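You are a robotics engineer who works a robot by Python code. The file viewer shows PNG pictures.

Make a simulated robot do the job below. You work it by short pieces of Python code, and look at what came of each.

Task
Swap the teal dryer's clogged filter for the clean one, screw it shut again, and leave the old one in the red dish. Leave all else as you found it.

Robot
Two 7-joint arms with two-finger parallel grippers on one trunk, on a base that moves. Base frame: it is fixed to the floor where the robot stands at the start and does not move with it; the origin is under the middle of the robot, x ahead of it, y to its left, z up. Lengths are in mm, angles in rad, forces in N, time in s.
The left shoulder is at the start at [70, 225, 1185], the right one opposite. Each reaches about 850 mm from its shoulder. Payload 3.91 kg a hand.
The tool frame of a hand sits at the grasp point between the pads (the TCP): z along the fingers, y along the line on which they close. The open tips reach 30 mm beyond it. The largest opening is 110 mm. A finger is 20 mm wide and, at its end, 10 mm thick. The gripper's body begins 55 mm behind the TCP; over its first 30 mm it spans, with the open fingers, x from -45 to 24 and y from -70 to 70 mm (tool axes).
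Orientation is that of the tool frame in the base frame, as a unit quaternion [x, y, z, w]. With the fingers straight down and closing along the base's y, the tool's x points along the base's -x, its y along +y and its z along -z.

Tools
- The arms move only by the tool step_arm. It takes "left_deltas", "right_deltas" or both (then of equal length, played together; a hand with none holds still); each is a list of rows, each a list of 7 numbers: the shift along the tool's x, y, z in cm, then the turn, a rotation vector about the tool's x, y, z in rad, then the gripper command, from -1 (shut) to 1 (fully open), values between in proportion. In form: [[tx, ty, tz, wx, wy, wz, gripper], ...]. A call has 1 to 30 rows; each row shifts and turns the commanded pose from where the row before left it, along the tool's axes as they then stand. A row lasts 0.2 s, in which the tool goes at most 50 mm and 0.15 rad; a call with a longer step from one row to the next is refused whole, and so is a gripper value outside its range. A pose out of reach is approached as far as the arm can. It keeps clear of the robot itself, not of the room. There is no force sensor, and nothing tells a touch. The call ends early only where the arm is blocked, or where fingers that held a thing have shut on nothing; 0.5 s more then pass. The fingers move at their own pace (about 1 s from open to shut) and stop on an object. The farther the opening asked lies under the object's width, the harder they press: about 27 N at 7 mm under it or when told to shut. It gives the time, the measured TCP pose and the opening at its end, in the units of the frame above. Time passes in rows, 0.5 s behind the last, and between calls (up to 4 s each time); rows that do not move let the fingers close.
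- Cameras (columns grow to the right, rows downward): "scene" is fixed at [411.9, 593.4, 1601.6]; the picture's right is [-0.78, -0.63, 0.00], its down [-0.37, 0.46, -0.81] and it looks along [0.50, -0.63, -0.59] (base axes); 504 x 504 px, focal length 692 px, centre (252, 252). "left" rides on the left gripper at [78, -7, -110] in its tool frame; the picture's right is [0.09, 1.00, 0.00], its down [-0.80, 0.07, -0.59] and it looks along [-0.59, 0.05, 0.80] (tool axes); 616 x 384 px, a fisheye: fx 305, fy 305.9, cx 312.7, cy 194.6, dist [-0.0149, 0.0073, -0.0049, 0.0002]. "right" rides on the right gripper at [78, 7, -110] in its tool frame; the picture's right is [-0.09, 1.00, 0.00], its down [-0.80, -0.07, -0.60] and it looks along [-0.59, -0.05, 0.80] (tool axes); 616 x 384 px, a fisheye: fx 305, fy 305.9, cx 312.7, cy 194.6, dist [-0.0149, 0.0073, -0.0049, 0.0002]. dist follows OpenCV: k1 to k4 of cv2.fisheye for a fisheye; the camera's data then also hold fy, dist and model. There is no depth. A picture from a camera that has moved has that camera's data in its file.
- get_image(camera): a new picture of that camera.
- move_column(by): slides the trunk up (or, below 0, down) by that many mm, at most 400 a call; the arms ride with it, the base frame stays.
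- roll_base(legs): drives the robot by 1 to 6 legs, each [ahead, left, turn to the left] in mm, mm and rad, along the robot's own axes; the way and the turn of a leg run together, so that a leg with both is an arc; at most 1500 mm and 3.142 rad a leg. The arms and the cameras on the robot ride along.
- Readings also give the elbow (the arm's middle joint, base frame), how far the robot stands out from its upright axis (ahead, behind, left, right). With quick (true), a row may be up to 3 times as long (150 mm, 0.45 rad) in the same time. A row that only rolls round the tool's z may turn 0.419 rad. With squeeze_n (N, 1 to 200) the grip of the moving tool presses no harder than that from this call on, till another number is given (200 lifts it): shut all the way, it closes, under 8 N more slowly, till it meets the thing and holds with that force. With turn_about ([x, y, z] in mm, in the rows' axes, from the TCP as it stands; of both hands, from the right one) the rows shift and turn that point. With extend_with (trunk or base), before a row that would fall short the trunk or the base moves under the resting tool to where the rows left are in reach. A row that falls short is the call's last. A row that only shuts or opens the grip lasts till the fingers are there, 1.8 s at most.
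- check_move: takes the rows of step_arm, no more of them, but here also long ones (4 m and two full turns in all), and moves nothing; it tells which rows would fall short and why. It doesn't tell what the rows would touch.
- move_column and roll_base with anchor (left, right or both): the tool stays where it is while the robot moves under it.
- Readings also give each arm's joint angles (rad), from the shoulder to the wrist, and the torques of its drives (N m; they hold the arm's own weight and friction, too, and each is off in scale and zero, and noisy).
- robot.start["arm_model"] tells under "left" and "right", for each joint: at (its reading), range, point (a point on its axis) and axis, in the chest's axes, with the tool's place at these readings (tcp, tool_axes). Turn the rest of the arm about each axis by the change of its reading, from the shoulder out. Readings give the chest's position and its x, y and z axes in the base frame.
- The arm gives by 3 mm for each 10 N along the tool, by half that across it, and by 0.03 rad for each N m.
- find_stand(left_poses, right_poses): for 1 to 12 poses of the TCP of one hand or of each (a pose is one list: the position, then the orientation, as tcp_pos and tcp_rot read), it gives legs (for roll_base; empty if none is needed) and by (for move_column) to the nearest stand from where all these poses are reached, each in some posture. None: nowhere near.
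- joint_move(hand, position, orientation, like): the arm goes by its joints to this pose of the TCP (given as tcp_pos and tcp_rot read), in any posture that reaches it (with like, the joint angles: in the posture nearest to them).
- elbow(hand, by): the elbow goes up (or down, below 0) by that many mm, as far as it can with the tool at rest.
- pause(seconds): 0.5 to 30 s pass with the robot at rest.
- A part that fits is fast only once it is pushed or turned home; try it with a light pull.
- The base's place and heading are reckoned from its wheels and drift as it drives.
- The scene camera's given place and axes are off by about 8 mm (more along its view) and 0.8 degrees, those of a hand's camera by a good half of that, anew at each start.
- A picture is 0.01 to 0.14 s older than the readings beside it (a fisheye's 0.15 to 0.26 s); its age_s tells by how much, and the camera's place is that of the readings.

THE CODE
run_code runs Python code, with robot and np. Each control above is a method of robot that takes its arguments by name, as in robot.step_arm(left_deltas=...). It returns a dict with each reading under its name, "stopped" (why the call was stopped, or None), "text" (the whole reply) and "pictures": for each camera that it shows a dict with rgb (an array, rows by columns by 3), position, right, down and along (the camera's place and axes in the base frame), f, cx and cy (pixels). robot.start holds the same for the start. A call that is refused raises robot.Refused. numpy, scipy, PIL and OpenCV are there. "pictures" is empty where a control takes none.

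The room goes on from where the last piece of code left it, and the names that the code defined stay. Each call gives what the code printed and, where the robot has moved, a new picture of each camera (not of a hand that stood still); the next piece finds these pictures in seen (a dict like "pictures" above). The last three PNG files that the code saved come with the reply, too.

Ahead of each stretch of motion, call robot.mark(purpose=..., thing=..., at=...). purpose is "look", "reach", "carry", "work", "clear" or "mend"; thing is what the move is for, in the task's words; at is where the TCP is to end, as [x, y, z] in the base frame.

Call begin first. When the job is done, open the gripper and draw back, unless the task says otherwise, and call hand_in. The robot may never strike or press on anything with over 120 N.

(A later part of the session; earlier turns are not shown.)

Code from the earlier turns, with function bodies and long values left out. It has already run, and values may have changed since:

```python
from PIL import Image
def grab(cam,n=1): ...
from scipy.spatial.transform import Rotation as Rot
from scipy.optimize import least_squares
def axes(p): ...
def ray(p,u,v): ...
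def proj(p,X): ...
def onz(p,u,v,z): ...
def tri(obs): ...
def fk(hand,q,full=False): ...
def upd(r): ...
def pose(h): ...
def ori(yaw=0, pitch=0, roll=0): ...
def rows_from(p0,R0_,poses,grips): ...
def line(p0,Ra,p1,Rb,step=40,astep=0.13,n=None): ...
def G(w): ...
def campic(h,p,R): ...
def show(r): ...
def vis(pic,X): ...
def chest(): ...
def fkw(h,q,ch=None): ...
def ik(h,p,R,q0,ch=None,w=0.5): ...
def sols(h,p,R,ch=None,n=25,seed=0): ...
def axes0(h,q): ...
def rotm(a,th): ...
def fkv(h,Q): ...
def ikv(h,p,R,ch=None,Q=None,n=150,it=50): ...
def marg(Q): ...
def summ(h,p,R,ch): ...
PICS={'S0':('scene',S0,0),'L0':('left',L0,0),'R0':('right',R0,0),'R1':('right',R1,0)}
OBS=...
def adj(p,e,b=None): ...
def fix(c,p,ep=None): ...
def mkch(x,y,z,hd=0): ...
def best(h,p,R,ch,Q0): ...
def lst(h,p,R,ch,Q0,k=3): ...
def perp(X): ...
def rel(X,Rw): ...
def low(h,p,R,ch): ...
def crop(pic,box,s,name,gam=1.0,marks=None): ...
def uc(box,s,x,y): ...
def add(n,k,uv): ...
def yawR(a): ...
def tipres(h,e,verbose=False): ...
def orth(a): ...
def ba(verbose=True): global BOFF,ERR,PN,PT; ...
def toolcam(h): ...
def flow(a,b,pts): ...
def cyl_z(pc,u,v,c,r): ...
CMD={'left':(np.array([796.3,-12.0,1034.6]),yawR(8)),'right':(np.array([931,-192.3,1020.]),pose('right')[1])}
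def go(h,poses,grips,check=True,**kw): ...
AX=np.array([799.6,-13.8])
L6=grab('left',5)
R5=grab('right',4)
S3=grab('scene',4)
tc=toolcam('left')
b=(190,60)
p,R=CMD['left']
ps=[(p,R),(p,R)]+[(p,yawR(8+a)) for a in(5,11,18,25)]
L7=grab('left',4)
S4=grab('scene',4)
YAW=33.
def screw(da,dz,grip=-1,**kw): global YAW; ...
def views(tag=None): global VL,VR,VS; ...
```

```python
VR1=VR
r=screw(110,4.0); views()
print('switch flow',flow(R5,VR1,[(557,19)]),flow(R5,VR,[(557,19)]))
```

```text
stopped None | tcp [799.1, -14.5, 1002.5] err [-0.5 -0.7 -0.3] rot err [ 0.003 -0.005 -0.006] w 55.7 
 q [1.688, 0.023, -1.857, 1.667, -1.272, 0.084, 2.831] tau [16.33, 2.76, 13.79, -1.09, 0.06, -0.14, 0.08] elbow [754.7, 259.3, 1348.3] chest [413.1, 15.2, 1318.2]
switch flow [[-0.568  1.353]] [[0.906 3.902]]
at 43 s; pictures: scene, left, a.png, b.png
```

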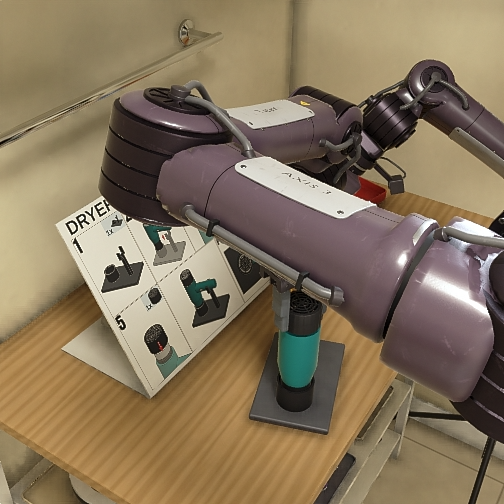

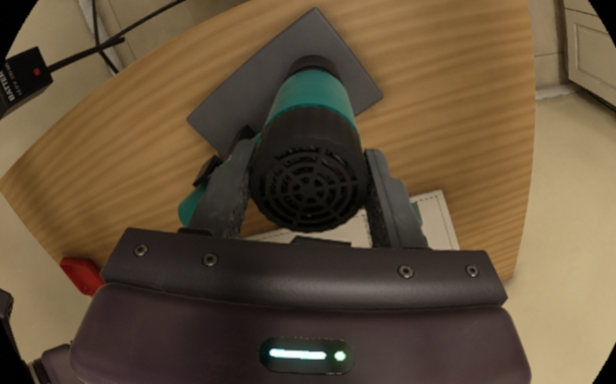

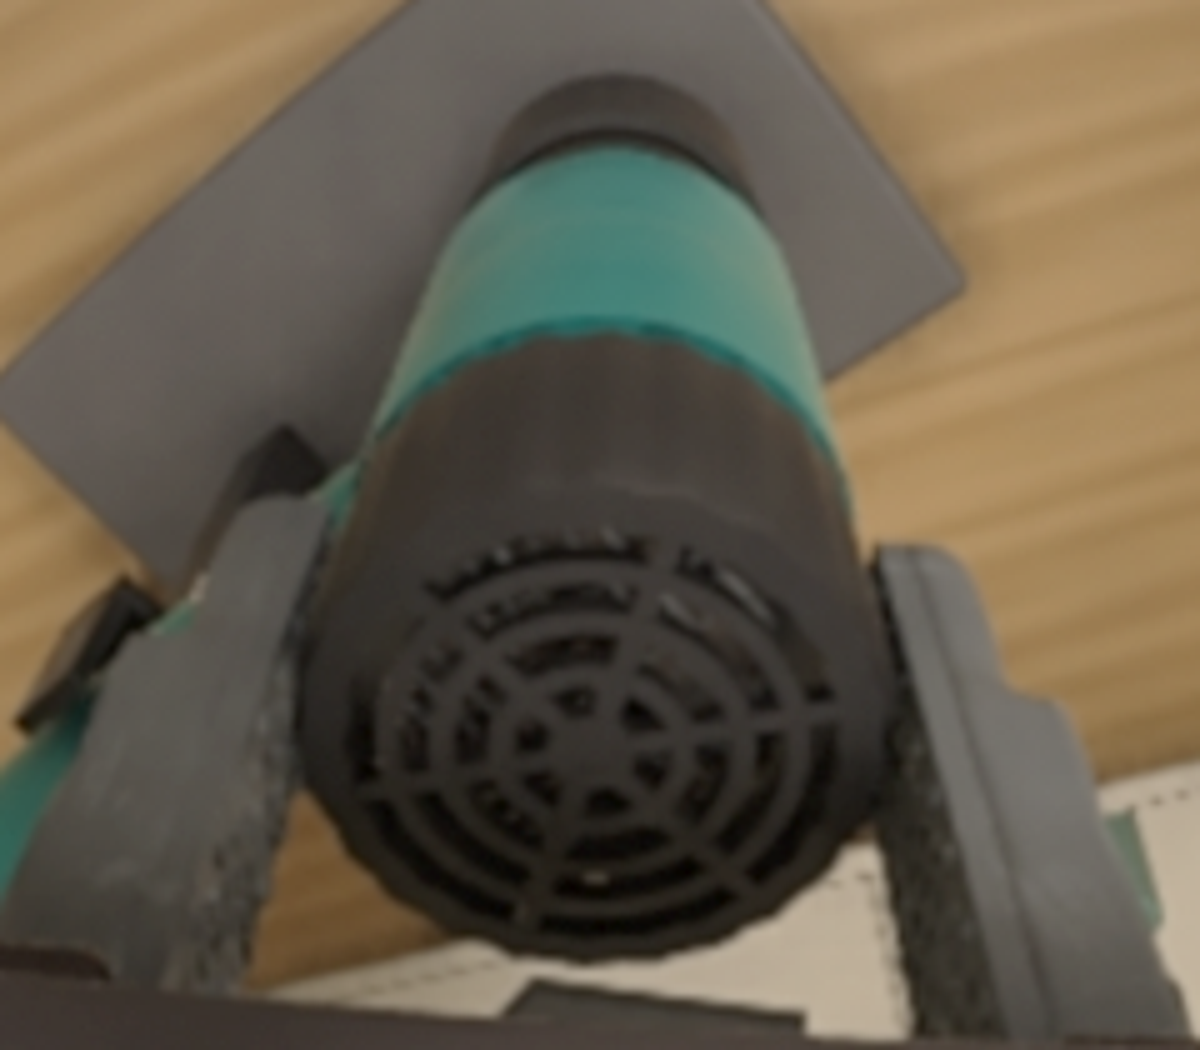

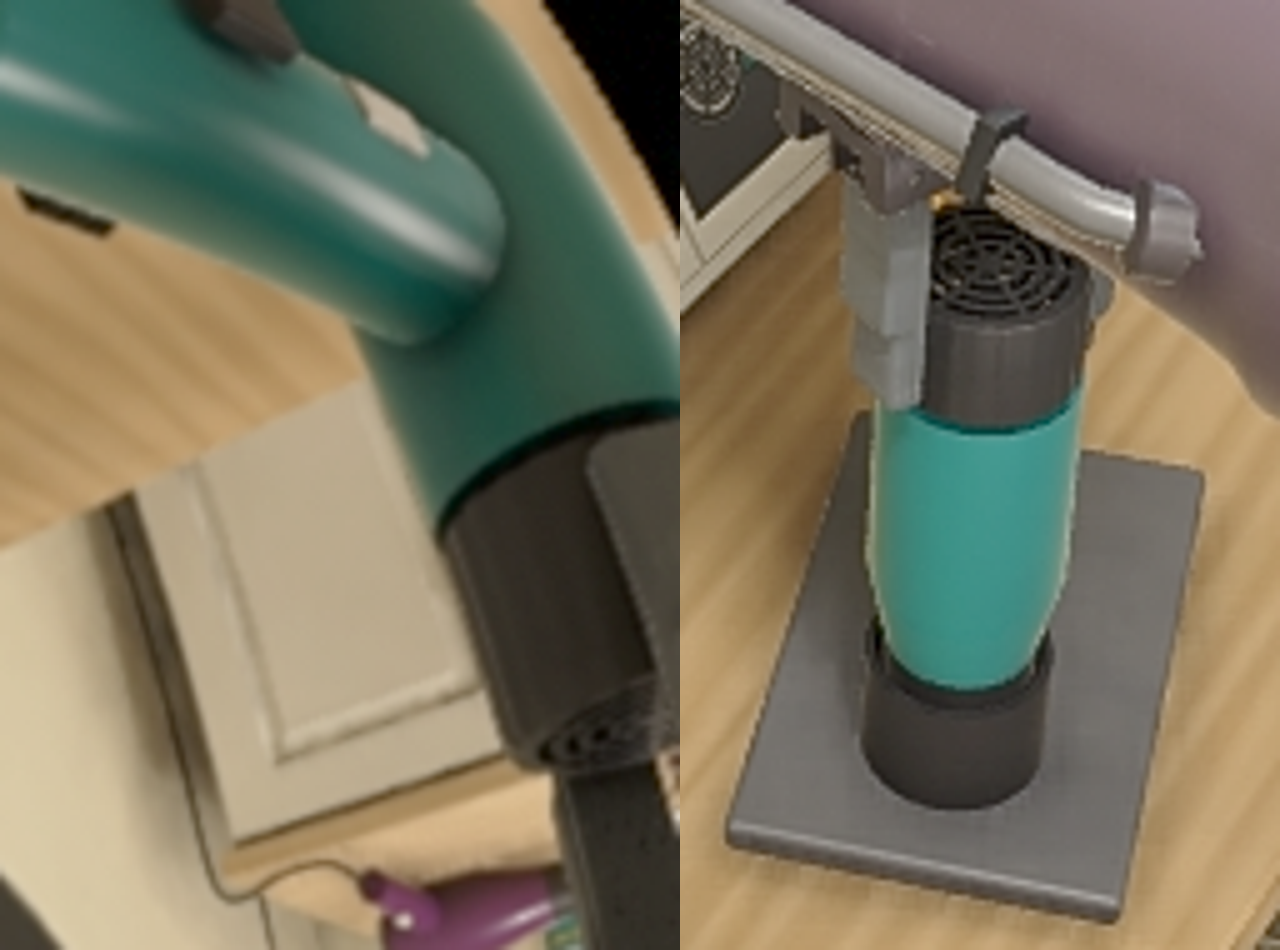

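```python
def rewind(da,z=None,wopen=70):
    global YAW
    p,R=CMD['left']; ps=[];gs=[]
    if z is not None:
        p=np.r_[p[:2],z]; ps+=[(p,R),(p,R)]; gs+=[-1,-1]
    ps+=[(p,R)];gs+=[G(wopen)]
    n=int(np.ceil(abs(np.radians(da))/0.40))
    ps+=[(p,yawR(YAW+da*i/n)) for i in range(1,n+1)];gs+=[G(wopen)]*n
    r=go('left',ps,gs)
    if r is not None: YAW+=da
    return r
robot.mark(purpose='work',thing="teal dryer's cap (unscrew)",at=[*map(float,AX),1003])
r=rewind(-335,z=999.6)
if r and not r['stopped']:
    p,R=CMD['left']; n=22
    ps=[(p,R)]+[(p+[0,0,1.5*i/n+min(i,4)*0.6],yawR(YAW+180*i/n)) for i in range(1,n+1)]
    r=go('left',ps,-1); YAW+=180
    views(); print('switch flow',flow(R5,VR,[(557,19)]))
```

```text
stopped None | tcp [800.8, -14.1, 1001.5] err [ 1.2 -0.3  1.9] rot err [ 0.008  0.003 -0.   ] w 69.7 
 q [2.121, -0.197, -2.29, 1.759, -0.663, 0.389, -2.721] tau [13.72, 9.01, 7.18, -2.74, 0.16, -0.27, 0.1] elbow [715.7, 193.7, 1459.0] chest [411.2, 14.3, 1319.8]
stopped None | tcp [800.8, -13.7, 1003.6] err [1.2 0.1 0.1] rot err [-0.     0.002 -0.003] w 56.3 
 q [1.74, 0.003, -1.906, 1.674, -1.22, 0.129, 0.147] tau [15.9, 4.39, 14.23, -1.44, 0.49, -0.5, 0.1] elbow [754.1, 256.0, 1364.6] chest [412.6, 15.2, 1319.2]
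switch flow [[0.239 3.103]]
at 53 s; pictures: scene, left, a.png, b.png
```

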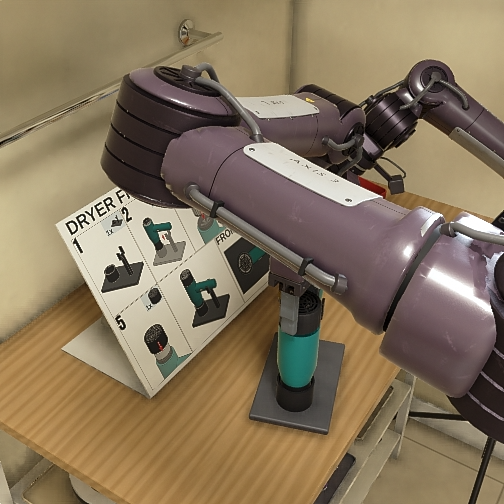

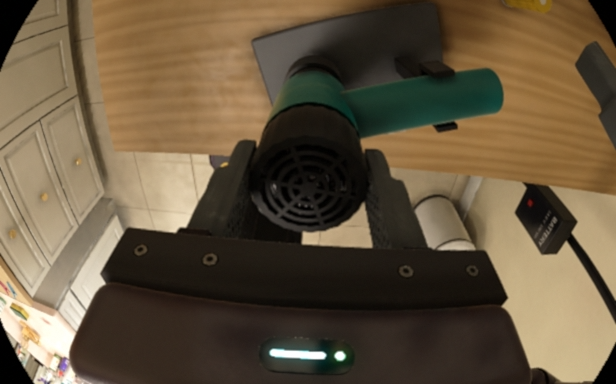

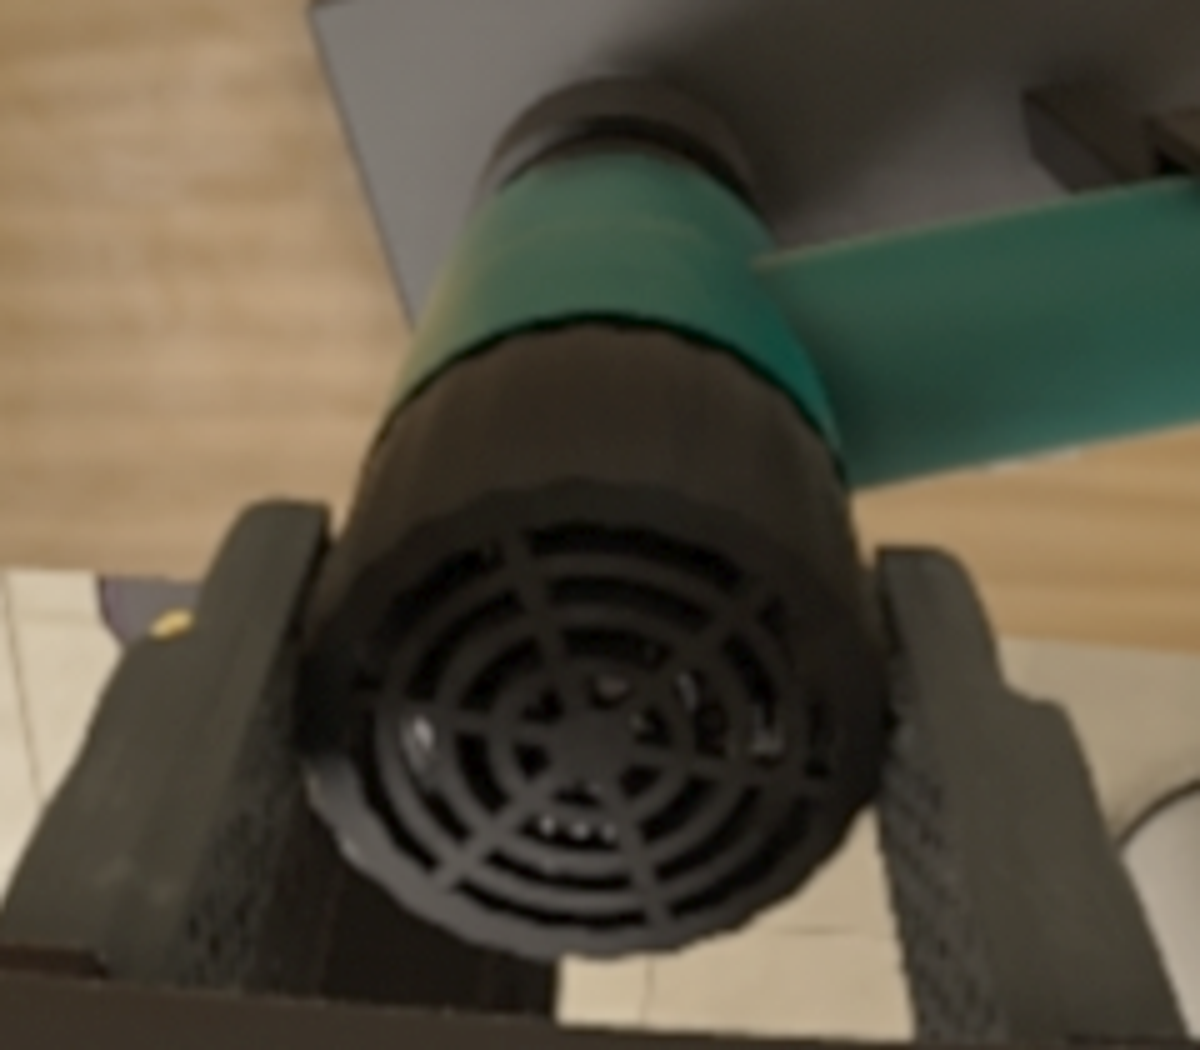

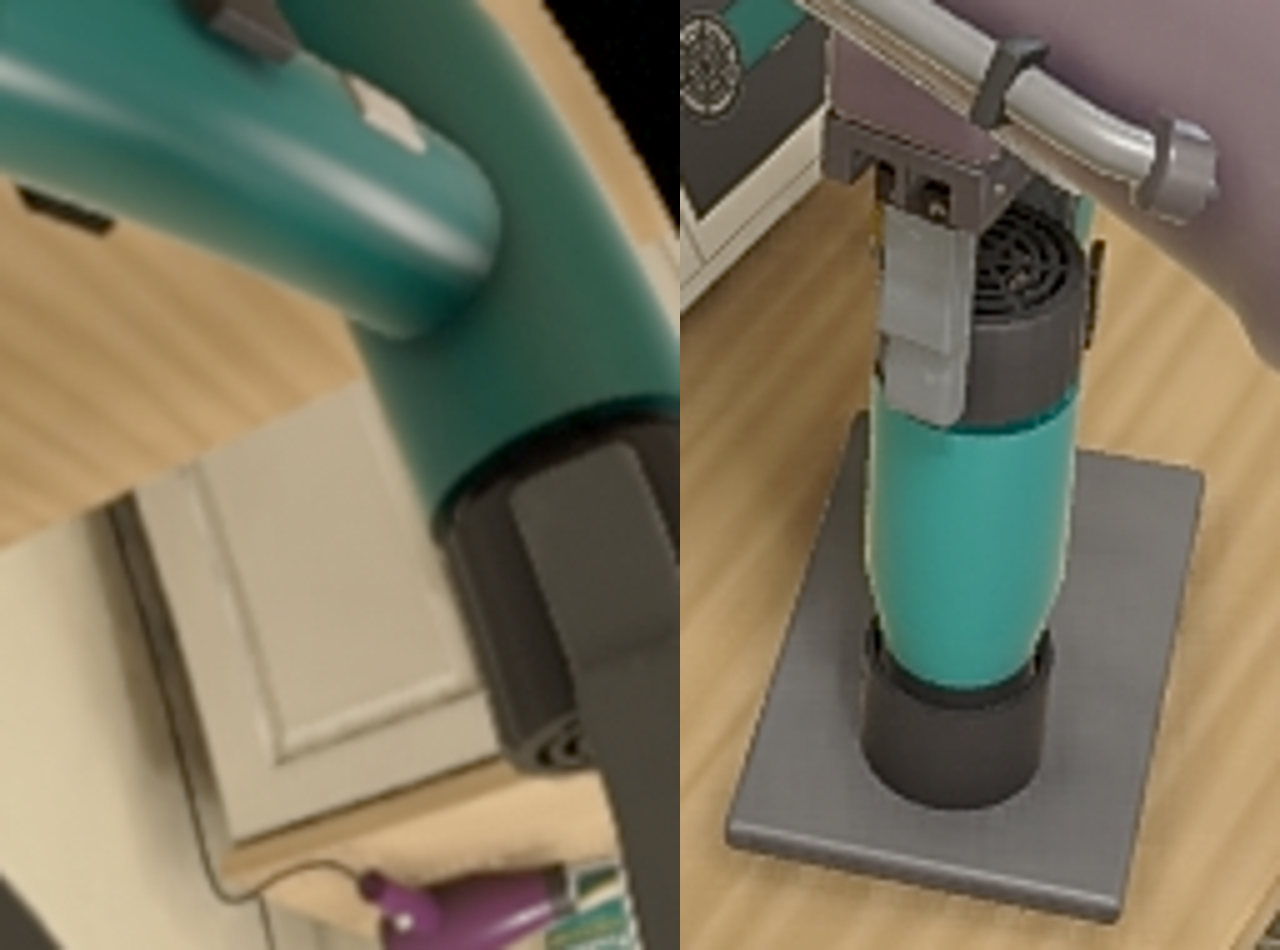

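```python
r=screw(152,1.2); views(); print('switch flow',flow(R5,VR,[(557,19)]))
```

```text
stopped None | tcp [801.1, -12.0, 1006.0] err [1.5 1.8 1.3] rot err [ 0.01  -0.002 -0.003] w 55.6 
 q [1.707, 0.024, -1.869, 1.672, -1.255, 0.103, 2.78] tau [16.09, 3.93, 13.87, -1.08, 0.08, -0.3, 0.07] elbow [757.7, 260.9, 1357.5] chest [412.8, 14.7, 1320.5]
switch flow [[0.696 3.746]]
at 57 s; pictures: scene, left, a.png, b.png
```

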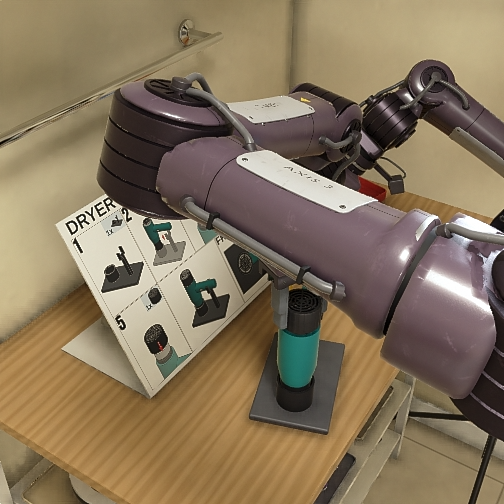

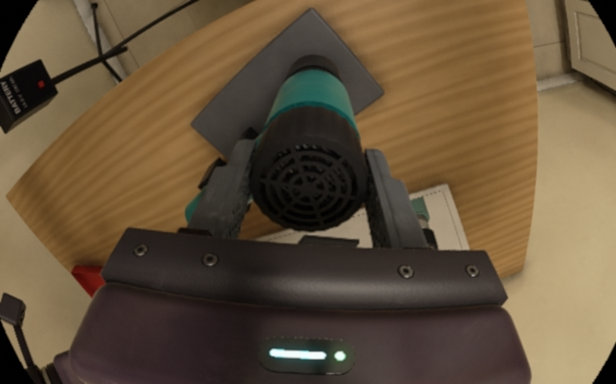

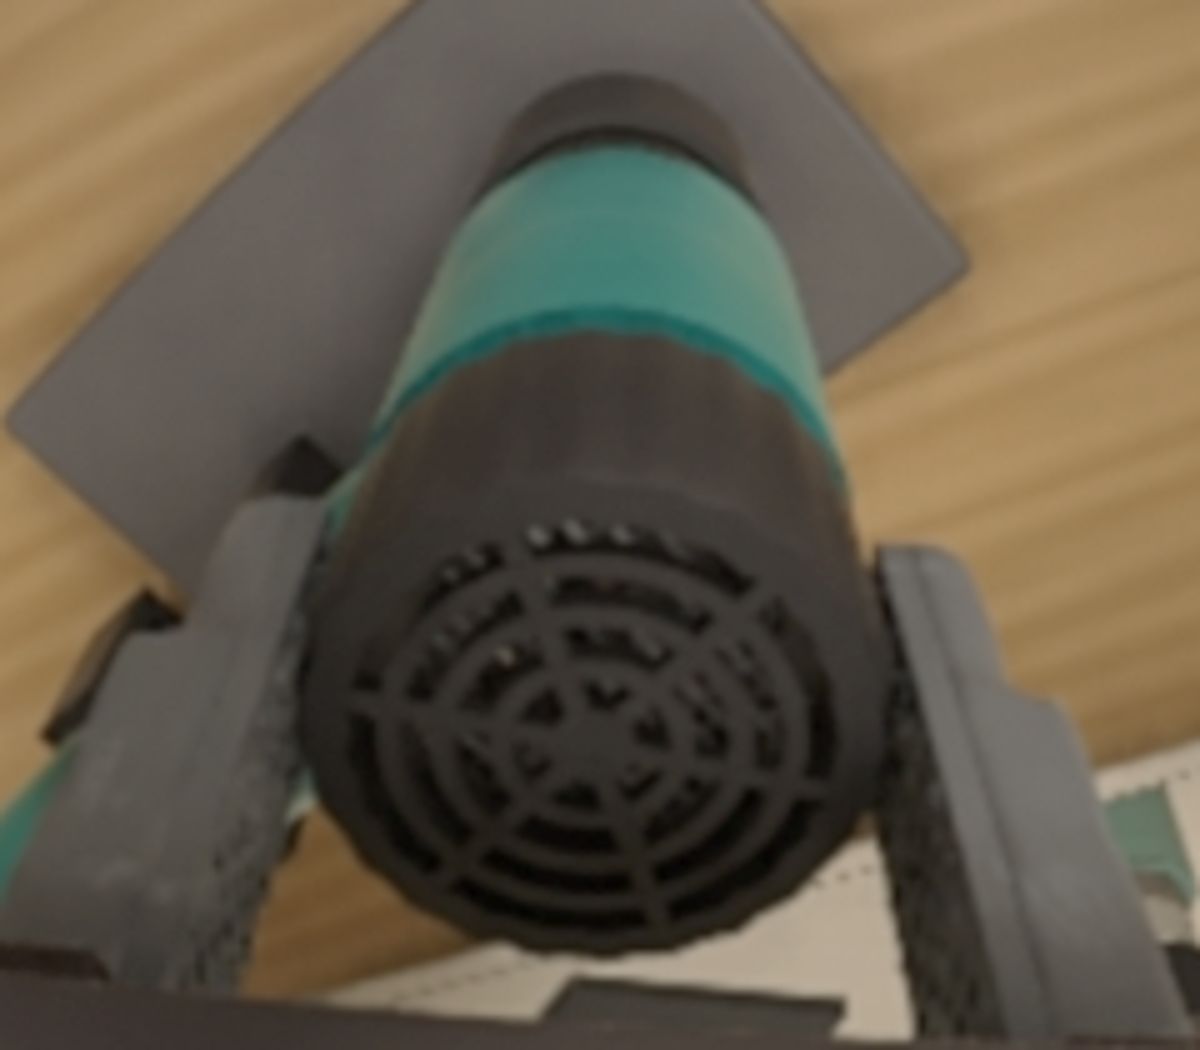

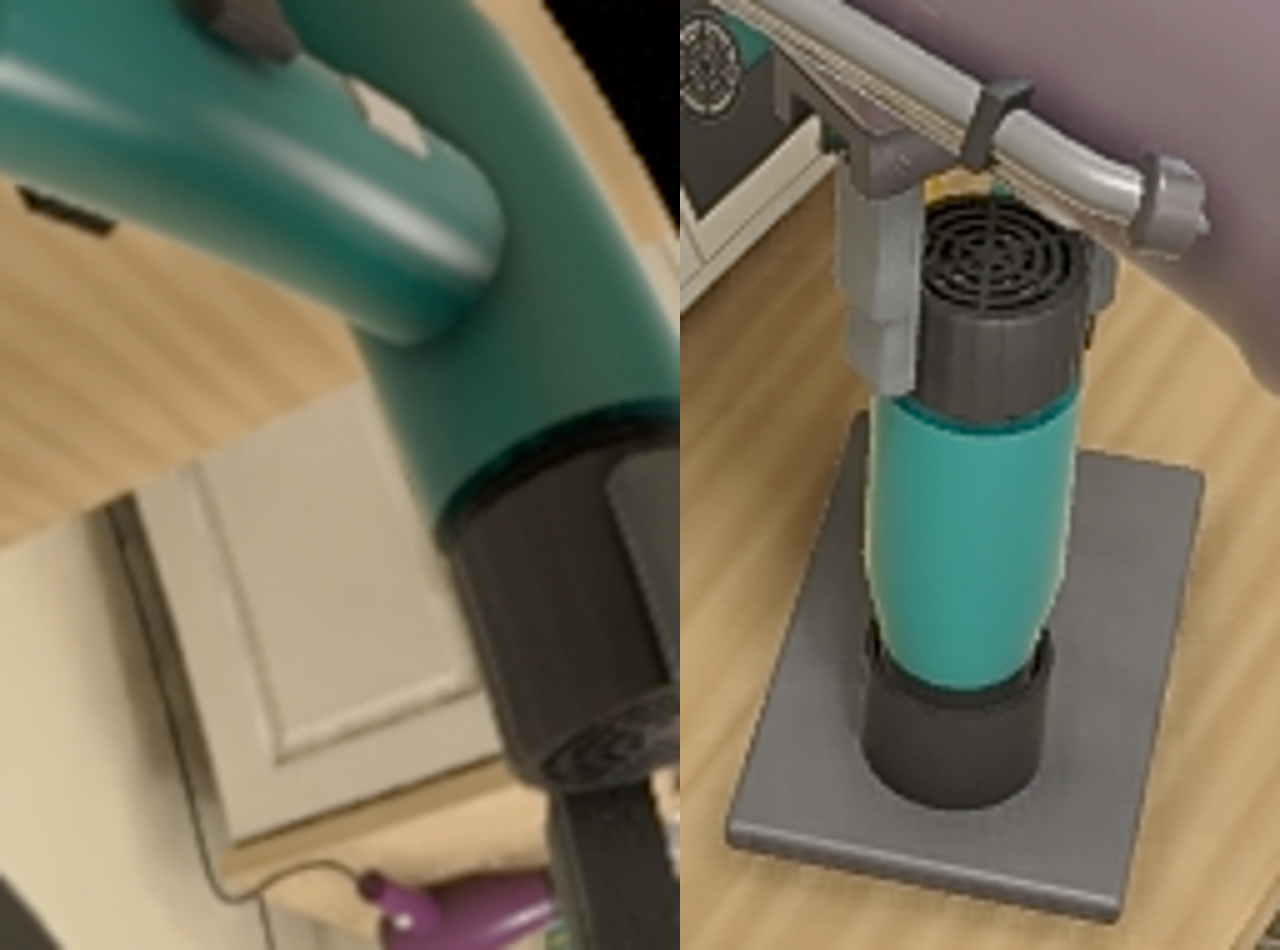

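```python
r=rewind(-332,z=1002.0)
if r and not r['stopped']:
    p,R=CMD['left']; n=15
    ps=[(p,R)]+[(p+[0,0,1.0*i/n+min(i,4)*0.6],yawR(YAW+120*i/n)) for i in range(1,n+1)]
    r=go('left',ps,-1); YAW+=120
    views(); print('switch flow',flow(R5,VR,[(557,19)]),YAW)
```

```text
stopped None | tcp [801.4, -14.2, 1002.5] err [ 1.8 -0.4  0.5] rot err [ 0.002  0.    -0.005] w 70.1 
 q [2.135, -0.204, -2.293, 1.761, -0.656, 0.401, -2.712] tau [13.05, 9.27, 7.46, -2.7, -0.04, -0.28, 0.15] elbow [714.5, 198.2, 1463.2] chest [412.3, 14.6, 1319.9]
stopped None | tcp [800.1, -12.7, 1010.1] err [0.5 1.1 4.7] rot err [-0.006  0.001 -0.007] w 56.3 
 q [1.838, -0.026, -1.988, 1.696, -1.112, 0.213, -0.846] tau [15.03, 3.89, 11.02, -1.69, -0.02, -0.09, 0.06] elbow [748.7, 247.0, 1391.8] chest [412.4, 14.7, 1319.9]
switch flow [[-0.345  0.15 ]] 128.0
at 66 s; pictures: scene, left, a.png, b.png
```

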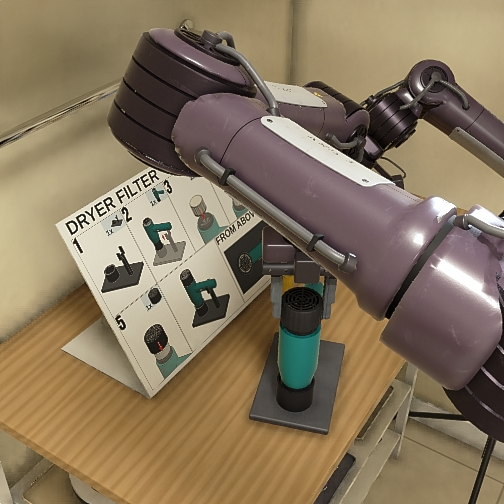

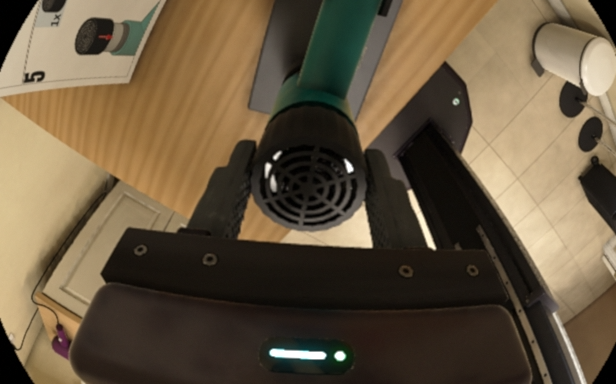

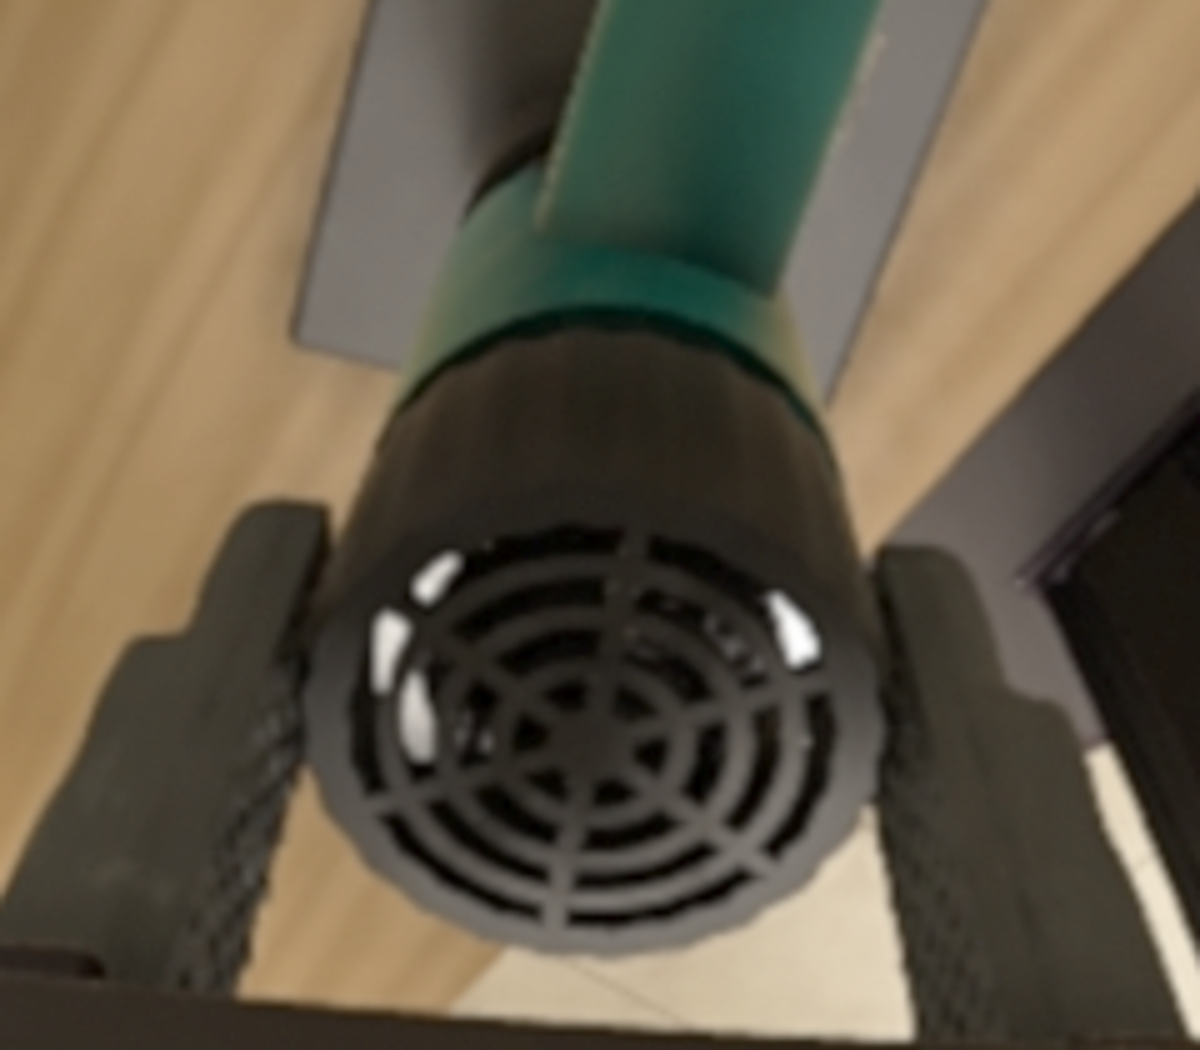

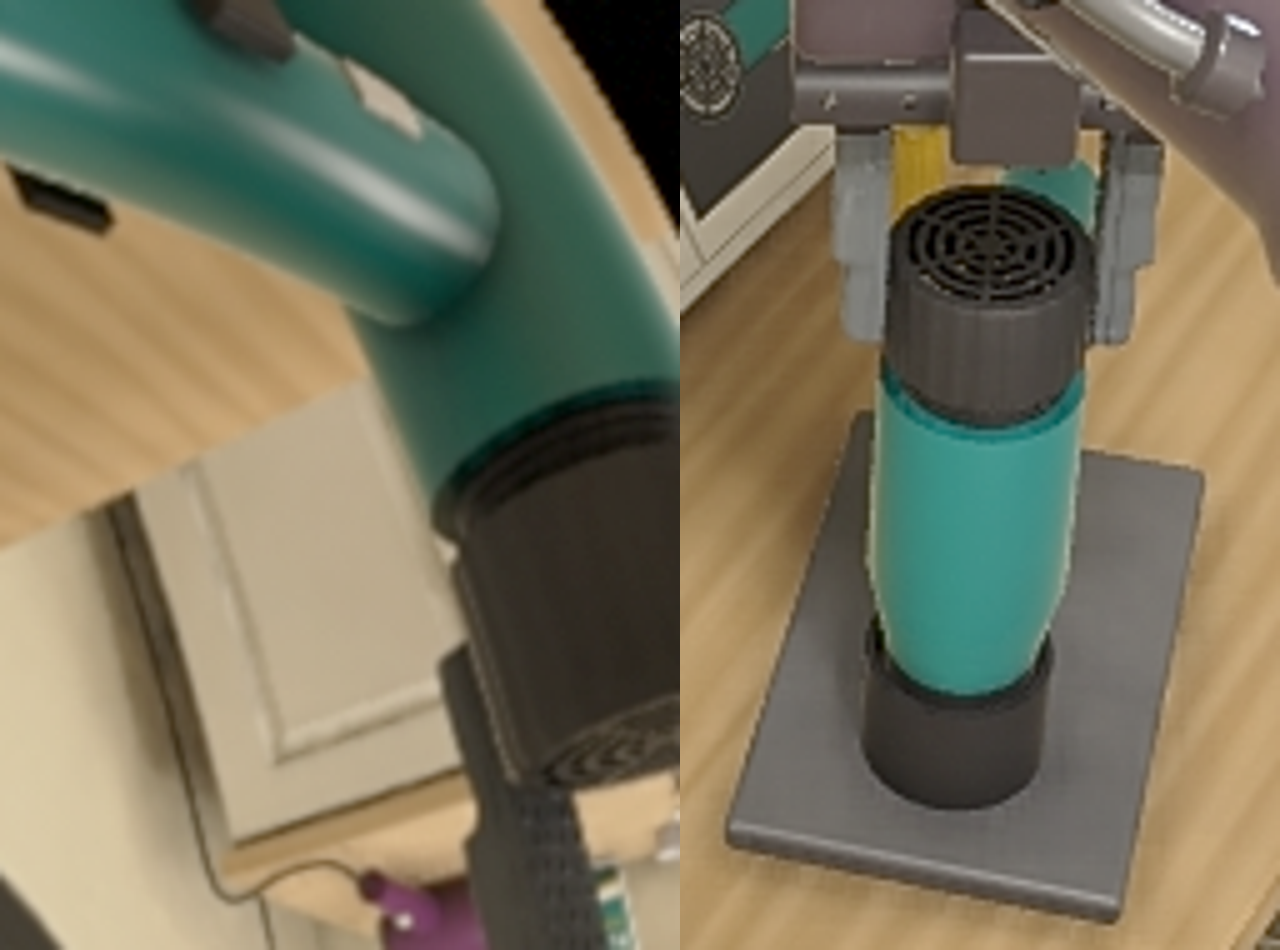

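```python
LCAP=VL; RCAP=VR; SCAP=VS
robot.mark(purpose='carry',thing="teal dryer's cap (set aside on the table)",at=[820,160,839])
p,R=CMD['left']
ps=[(p+[0,0,dz],R) for dz in(5,12,22,33,42)]
r=go('left',ps,-1); views()
```

```text
stopped None | tcp [800.7, -14.3, 1050.8] err [ 1.1 -0.5  3.4] rot err [-0.004  0.002 -0.003] w 56.1 
 q [1.925, 0.002, -1.932, 1.735, -1.154, 0.29, -0.834] tau [13.85, 4.96, 11.39, -1.77, -0.01, -0.36, 0.13] elbow [738.6, 253.9, 1417.5] chest [412.3, 14.7, 1320.2]
at 67 s; pictures: scene, left, a.png, b.png
```

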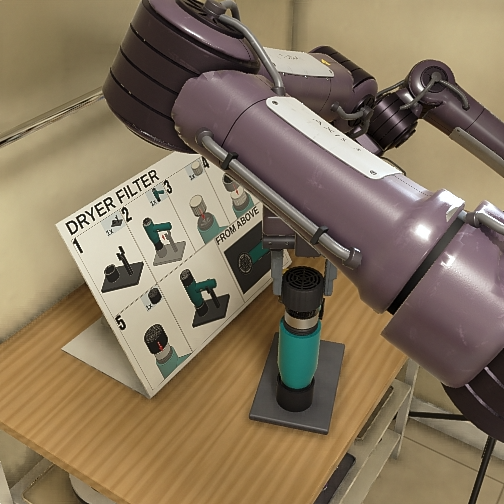

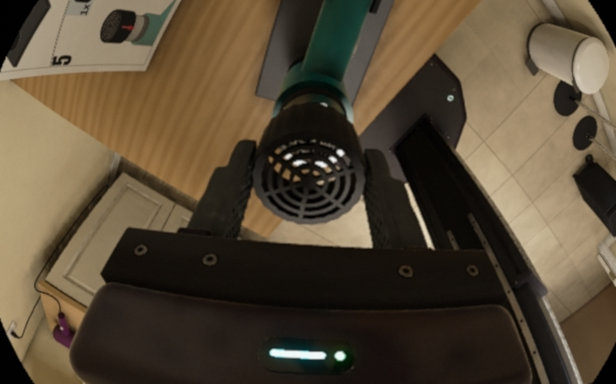

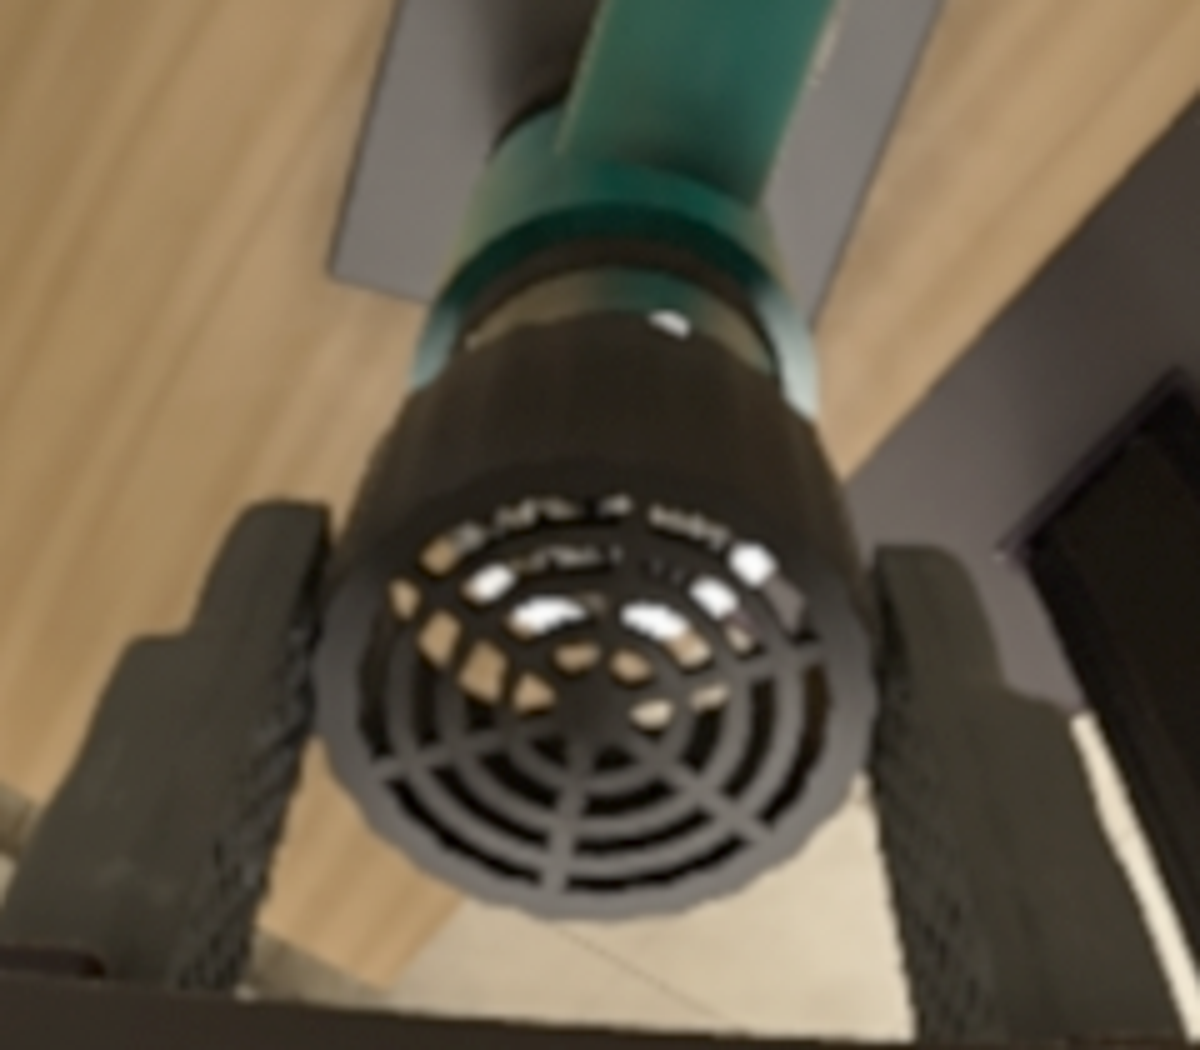

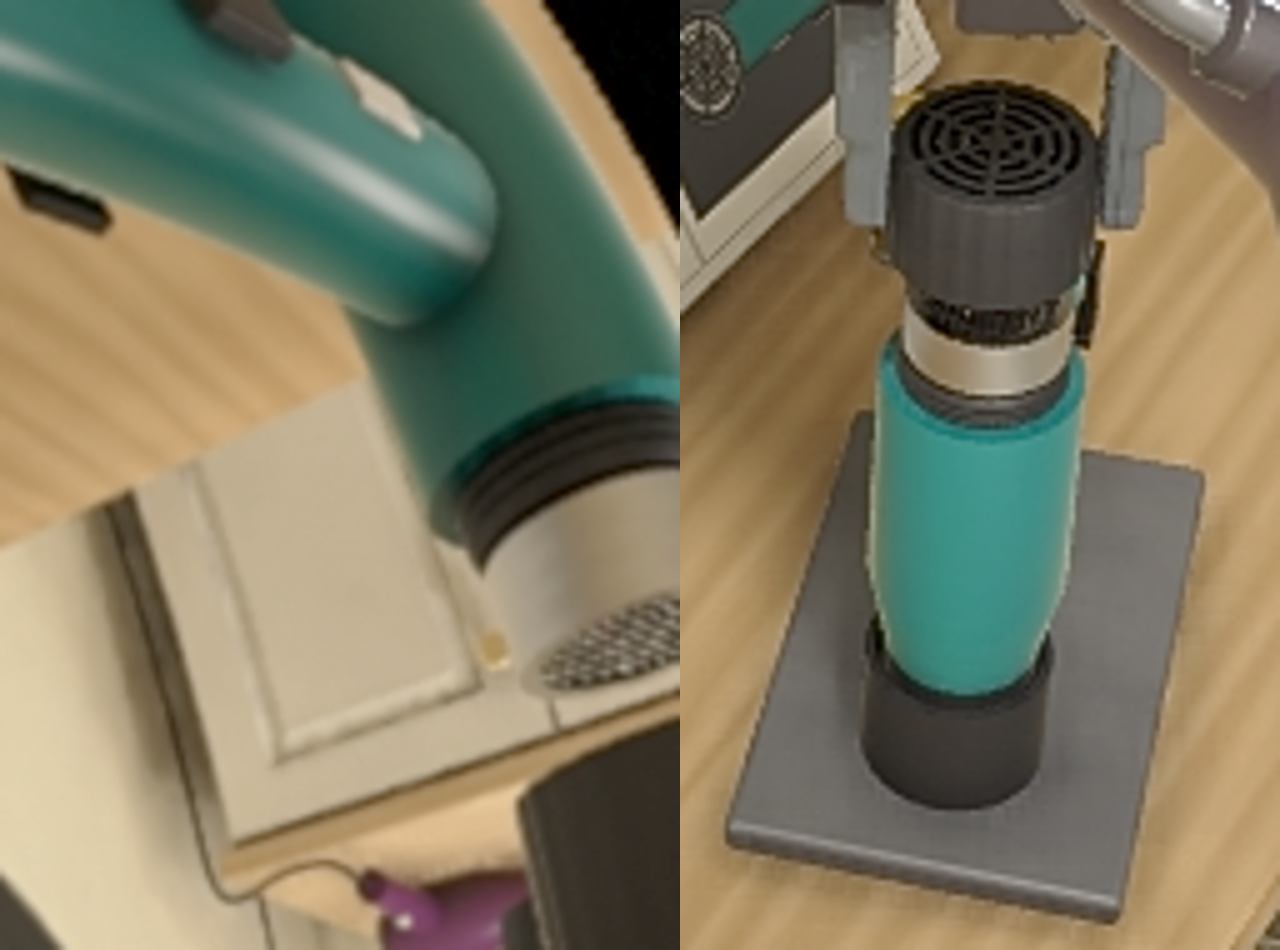

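```python
V2=grab('left',3); print(flow(VL,V2,[(309,181),(270,190),(350,190)]))
b=(190,40)
def capfit(edge,r=27.9):
    def f(x): return [np.linalg.norm(onz(tc,*uv,x[2])[:2]-x[:2])-r for uv in edge]
    s=least_squares(f,[0,0,5]); return s.x,s.fun.round(2)
print('now',capfit([uc(b,5,*xy) for xy in((314,680),(878,700),(590,921),(400,860),(800,852))]),onz(tc,*uc(b,5,596,708),10))
print('before',capfit([uc(b,5,*xy) for xy in((304,710),(885,725),(590,955),(390,890),(800,888))]),onz(tc,*uc(b,5,595,735),5))
print('first',capfit([uc((190,60),5,*xy) for xy in((298,590),(891,625),(575,855),(380,778),(800,792))]))
PICS.update({'L6':('left',L6,1),'L7':('left',L7,1)})
for n_,xy in dict(pA=(260,57),pB=(1017,146)).items(): add(n_,'L7',uc((120,0),4,*xy))
add('tNL','L7',(529.5,129));add('cBR','L7',(59.5,117.5));add('yel','L7',(89,134.5));add('cBL','L7',uc((120,0),4,808,945))
add('pA','L6',(172.5,65.5));add('pB','L6',(351,17));add('pC','L6',uc((190,60),5,903,326));add('tNL','L6',(545.5,50));add('cBR','L6',(102.5,193));add('cBL','L6',uc((190,60),5,963,828));add('yel','L6',(130,200));add('cap','L6',uc((190,60),5,592,640));add('lab','L6',(30,243.5))
ba()
```

```text
[[ 0.019 -0.007]
 [-0.005  0.033]
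 [-0.001  0.045]]
now (array([-2.589, -0.051, 12.643]), array([-0.2 ,  0.07, -0.33,  0.41,  0.03])) [-0.608  0.073 10.   ]
before (array([-2.664, -0.101,  7.344]), array([-0.2 ,  0.08, -0.28,  0.38,  0.01])) [-0.283  0.058  5.   ]
first (array([-0.536, -0.039,  5.15 ]), array([ 0.02, -0.07, -0.1 ,  0.02,  0.13]))
cost 141.55896913304105
[[ 4.104  3.495  1.37   0.005  0.004 -0.017]
 [ 4.613 -1.383 -2.8    0.002 -0.015  0.002]
 [ 0.744  3.592  4.527 -0.001  0.008  0.002]] [[-0.264 -0.038 -0.002]]
pA [ 806.4 -162.5  809.1] [1.  1.  1.5] {'S0': [-0.1, -0.4], 'R1': [0.0, -0.0], 'L0': [-0.1, 0.1], 'R3': [-0.3, 0.2], 'L5': [-1.1, 0.5], 'L7': [0.7, -0.4], 'L6': [0.7, -0.1]}
pB [726.6   5.9 809.2] [0.8 0.8 1.5] {'S0': [-0.5, 0.3], 'R1': [0.0, 0.3], 'R0': [0.2, -0.3], 'L3': [0.4, 0.2], 'R3': [0.4, 0.3], 'L5': [-0.1, 0.1], 'L7': [-0.1, 0.1], 'L6': [-0.3, -0.3]}
pC [831.3  55.8 809.3] [0.8 0.8 1.5] {'S0': [0.0, -0.0], 'R1': [-0.1, 0.0], 'L0': [0.0, 0.3], 'L3': [0.2, -0.7], 'L5': [0.4, -0.5], 'L4': [-0.0, 0.4], 'L6': [-0.4, -0.2]}
pD [ 910.4 -112.4  809.4] [1.2 1.1 1.5] {'S0': [0.2, -0.2], 'R1': [0.6, -0.1], 'L3': [0.2, -0.4], 'R3': [0.1, -0.5]}
cap [799.6 -13.4 993.9] [0.7 0.7 1.1] {'S0': [0.2, -0.1], 'R1': [-0.4, -0.2], 'L3': [-0.3, -0.2], 'L5': [-0.2, -0.1], 'L4': [0.1, -0.0], 'L6': [0.2, 0.2]}
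yel [ 957.1 -200.1  861. ] [1.5 1.3 1.7] {'S0': [-0.1, -0.2], 'R1': [0.1, -0.5], 'L3': [-0.1, 0.2], 'L5': [-0.1, -0.1], 'L7': [-0.2, -0.0], 'L6': [0.4, 0.2]}
cBL [970.4 121.6 802.4] [1.2 1.2 1.7] {'S0': [0.4, 0.6], 'R1': [0.2, -0.1], 'R4': [-0.2, -0.3], 'L5': [0.5, 0.3], 'L4': [0.3, -0.8], 'L7': [0.7, 0.9], 'L6': [-0.7, 0.5]}
cBR [1010.2 -292.9  804.7] [1.9 1.8 2. ] {'S0': [-0.4, 0.2], 'R1': [0.1, -0.2], 'L3': [-0.3, -0.1], 'L5': [1.7, 0.4], 'L7': [-1.2, -0.7], 'L6': [-0.5, -0.0]}
cTR [1155.7 -277.9 1063.6] [2.8 2.  1.5] {'S0': [0.0, -0.1], 'R1': [-0.3, -0.2], 'R2': [0.4, -0.1]}
lab [1197.9 -553.7  821.9] [4.3 3.8 2.6] {'S0': [0.6, -0.0], 'R1': [0.0, 0.4], 'L0': [0.7, 0.2], 'R2': [-0.4, -0.0], 'L6': [0.2, 0.0]}
tFR [1336.4 -637.2  802. ] [5.1 4.7 2.7] {'S0': [-0.1, -0.1], 'R1': [0.0, 0.7], 'L0': [-0.2, -1.1]}
tNL [671.3 239.9 799.7] [1.2 1.3 1.8] {'L0': [-0.1, 0.0], 'R0': [-0.2, 0.4], 'L3': [-0.2, 0.6], 'L5': [0.1, -0.4], 'L4': [-0.4, 0.3], 'L7': [-1.3, 0.4], 'L6': [0.3, -0.6]}
dish [1049.  -572.1  823.8] [4.  4.4 3.3] {'S0': [0.0, 0.1], 'R1': [-0.1, 0.1]}
tray [1027.4 -456.2  812.2] [3.4 3.3 2.9] {'S0': [-0.3, -0.1], 'R1': [0.2, 0.0], 'L0': [-0.5, -0.3]}
fil [1205.3 -382.8  833.6] [6.1 2.8 3.2] {'R4': [0.0, -0.1], 'R1': [-0.3, 0.1], 'R2': [0.2, -0.0]}
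{'L0': array([-0.758,  0.095,  0.094,  0.001, -0.001,  0.002]), 'R0': array([ 0.103,  0.076,  0.203, -0.   , -0.   ,  0.001]), 'R1': array([-0.125, -0.205,  0.247, -0.001, -0.   , -0.   ]), 'R2': array([ 0.566, -0.312, -0.468,  0.001,  0.001,  0.   ]), 'R3': array([ 0.414,  0.584, -0.155, -0.   ,  0.001,  0.001]), 'L3': array([-0.796, -1.995, -0.565,  0.001, -0.   , -0.002]), 'R4': array([-0.598, -1.51 , -0.128,  0.001, -0.001, -0.001]), 'L4': array([ 0.908, -0.183,  0.147, -0.   , -0.   ,  0.002]), 'L5': array([-0.318,  0.372, -1.022, -0.001,  0.012, -0.018]), 'L6': array([-0.071,  0.544, -0.113,  0.   , -0.   , -0.002]), 'L7': array([ 0.867,  0.171, -0.986, -0.001, -0.021,  0.041])}
at 67 s; pictures: none, as the robot has not moved
```

```python
from scipy.spatial.transform import Slerp
def smooth(wps,rad=30,step=35,astep=0.13,ease=True):
    # wps: list of (p,R); rounded corners, eased timing
    P=[np.array(w[0],float) for w in wps]; pts=[(P[0],0.)]
    for i in range(1,len(P)-1):
        a,b=P[i-1]-P[i],P[i+1]-P[i]; la,lb=np.linalg.norm(a),np.linalg.norm(b)
        rr=rad[i-1] if hasattr(rad,'__len__') else rad
        ra,rb=min(rr,la*(1 if i==1 else .5)*.99),min(rr,lb*(1 if i==len(P)-2 else .5)*.99)
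        for t in np.linspace(0,1,12):
            pts.append((P[i]+(1-t)**2*a/la*ra+t**2*b/lb*rb,i-(1-t)**2*ra/la+t**2*rb/lb))
    pts.append((P[-1],len(P)-1.))
    X=np.array([x for x,_ in pts]);U=np.array([u for _,u in pts]); sl=Slerp(range(len(P)),Rot.concatenate([w[1] for w in wps])); Rs=sl(U)
    d=np.maximum(np.linalg.norm(np.diff(X,axis=0),axis=1)/step,(Rs[:-1].inv()*Rs[1:]).magnitude()/astep); S=np.r_[0,np.cumsum(d)]
    n=int(np.ceil(S[-1]+(2.0 if ease else 0))); w=np.ones(n)
    if ease:
        for k,v in enumerate((1/3,2/3)):
            if k<n: w[k]=min(w[k],v); w[n-1-k]=min(w[n-1-k],v)
    s=np.cumsum(w)/w.sum()*S[-1]
    return [(np.array([np.interp(x,S,X[:,j]) for j in range(3)]),sl(float(np.clip(np.interp(x,S,U),0,len(P)-1)))) for x in s]
CMD['left']=(np.array([800.3,-13.7,1050.9]),CMD['left'][1]); p,R=CMD['left']
robot.mark(purpose='carry',thing="teal dryer's cap (set aside on the table)",at=[820,160,847])
ps=smooth([(p,R),([820,160,1050],R),([820,160,862],R)],rad=90); ps+=[ps[-1]]
r=go('left',ps,-1)
L8=grab('left',4);S5=grab('scene',4);R6=grab('right',4)
_=crop(L8,(150,0,470,250),4,'a.png',0.7);_=crop(S5,(120,260,360,504),5,'b.png',0.7)
```

```text
stopped None | tcp [819.3, 160.1, 861.7] err [-0.7  0.1 -0.3] rot err [-0.004  0.002 -0.003] w 56.1 
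 q [1.525, 0.396, -2.196, 1.667, -0.929, -0.099, -1.314] tau [14.98, 0.93, 10.29, 0.69, 0.05, -0.31, 0.15] elbow [726.4, 370.3, 1297.4] chest [411.8, 16.4, 1322.0]
at 70 s; pictures: scene, left, a.png, b.png
```

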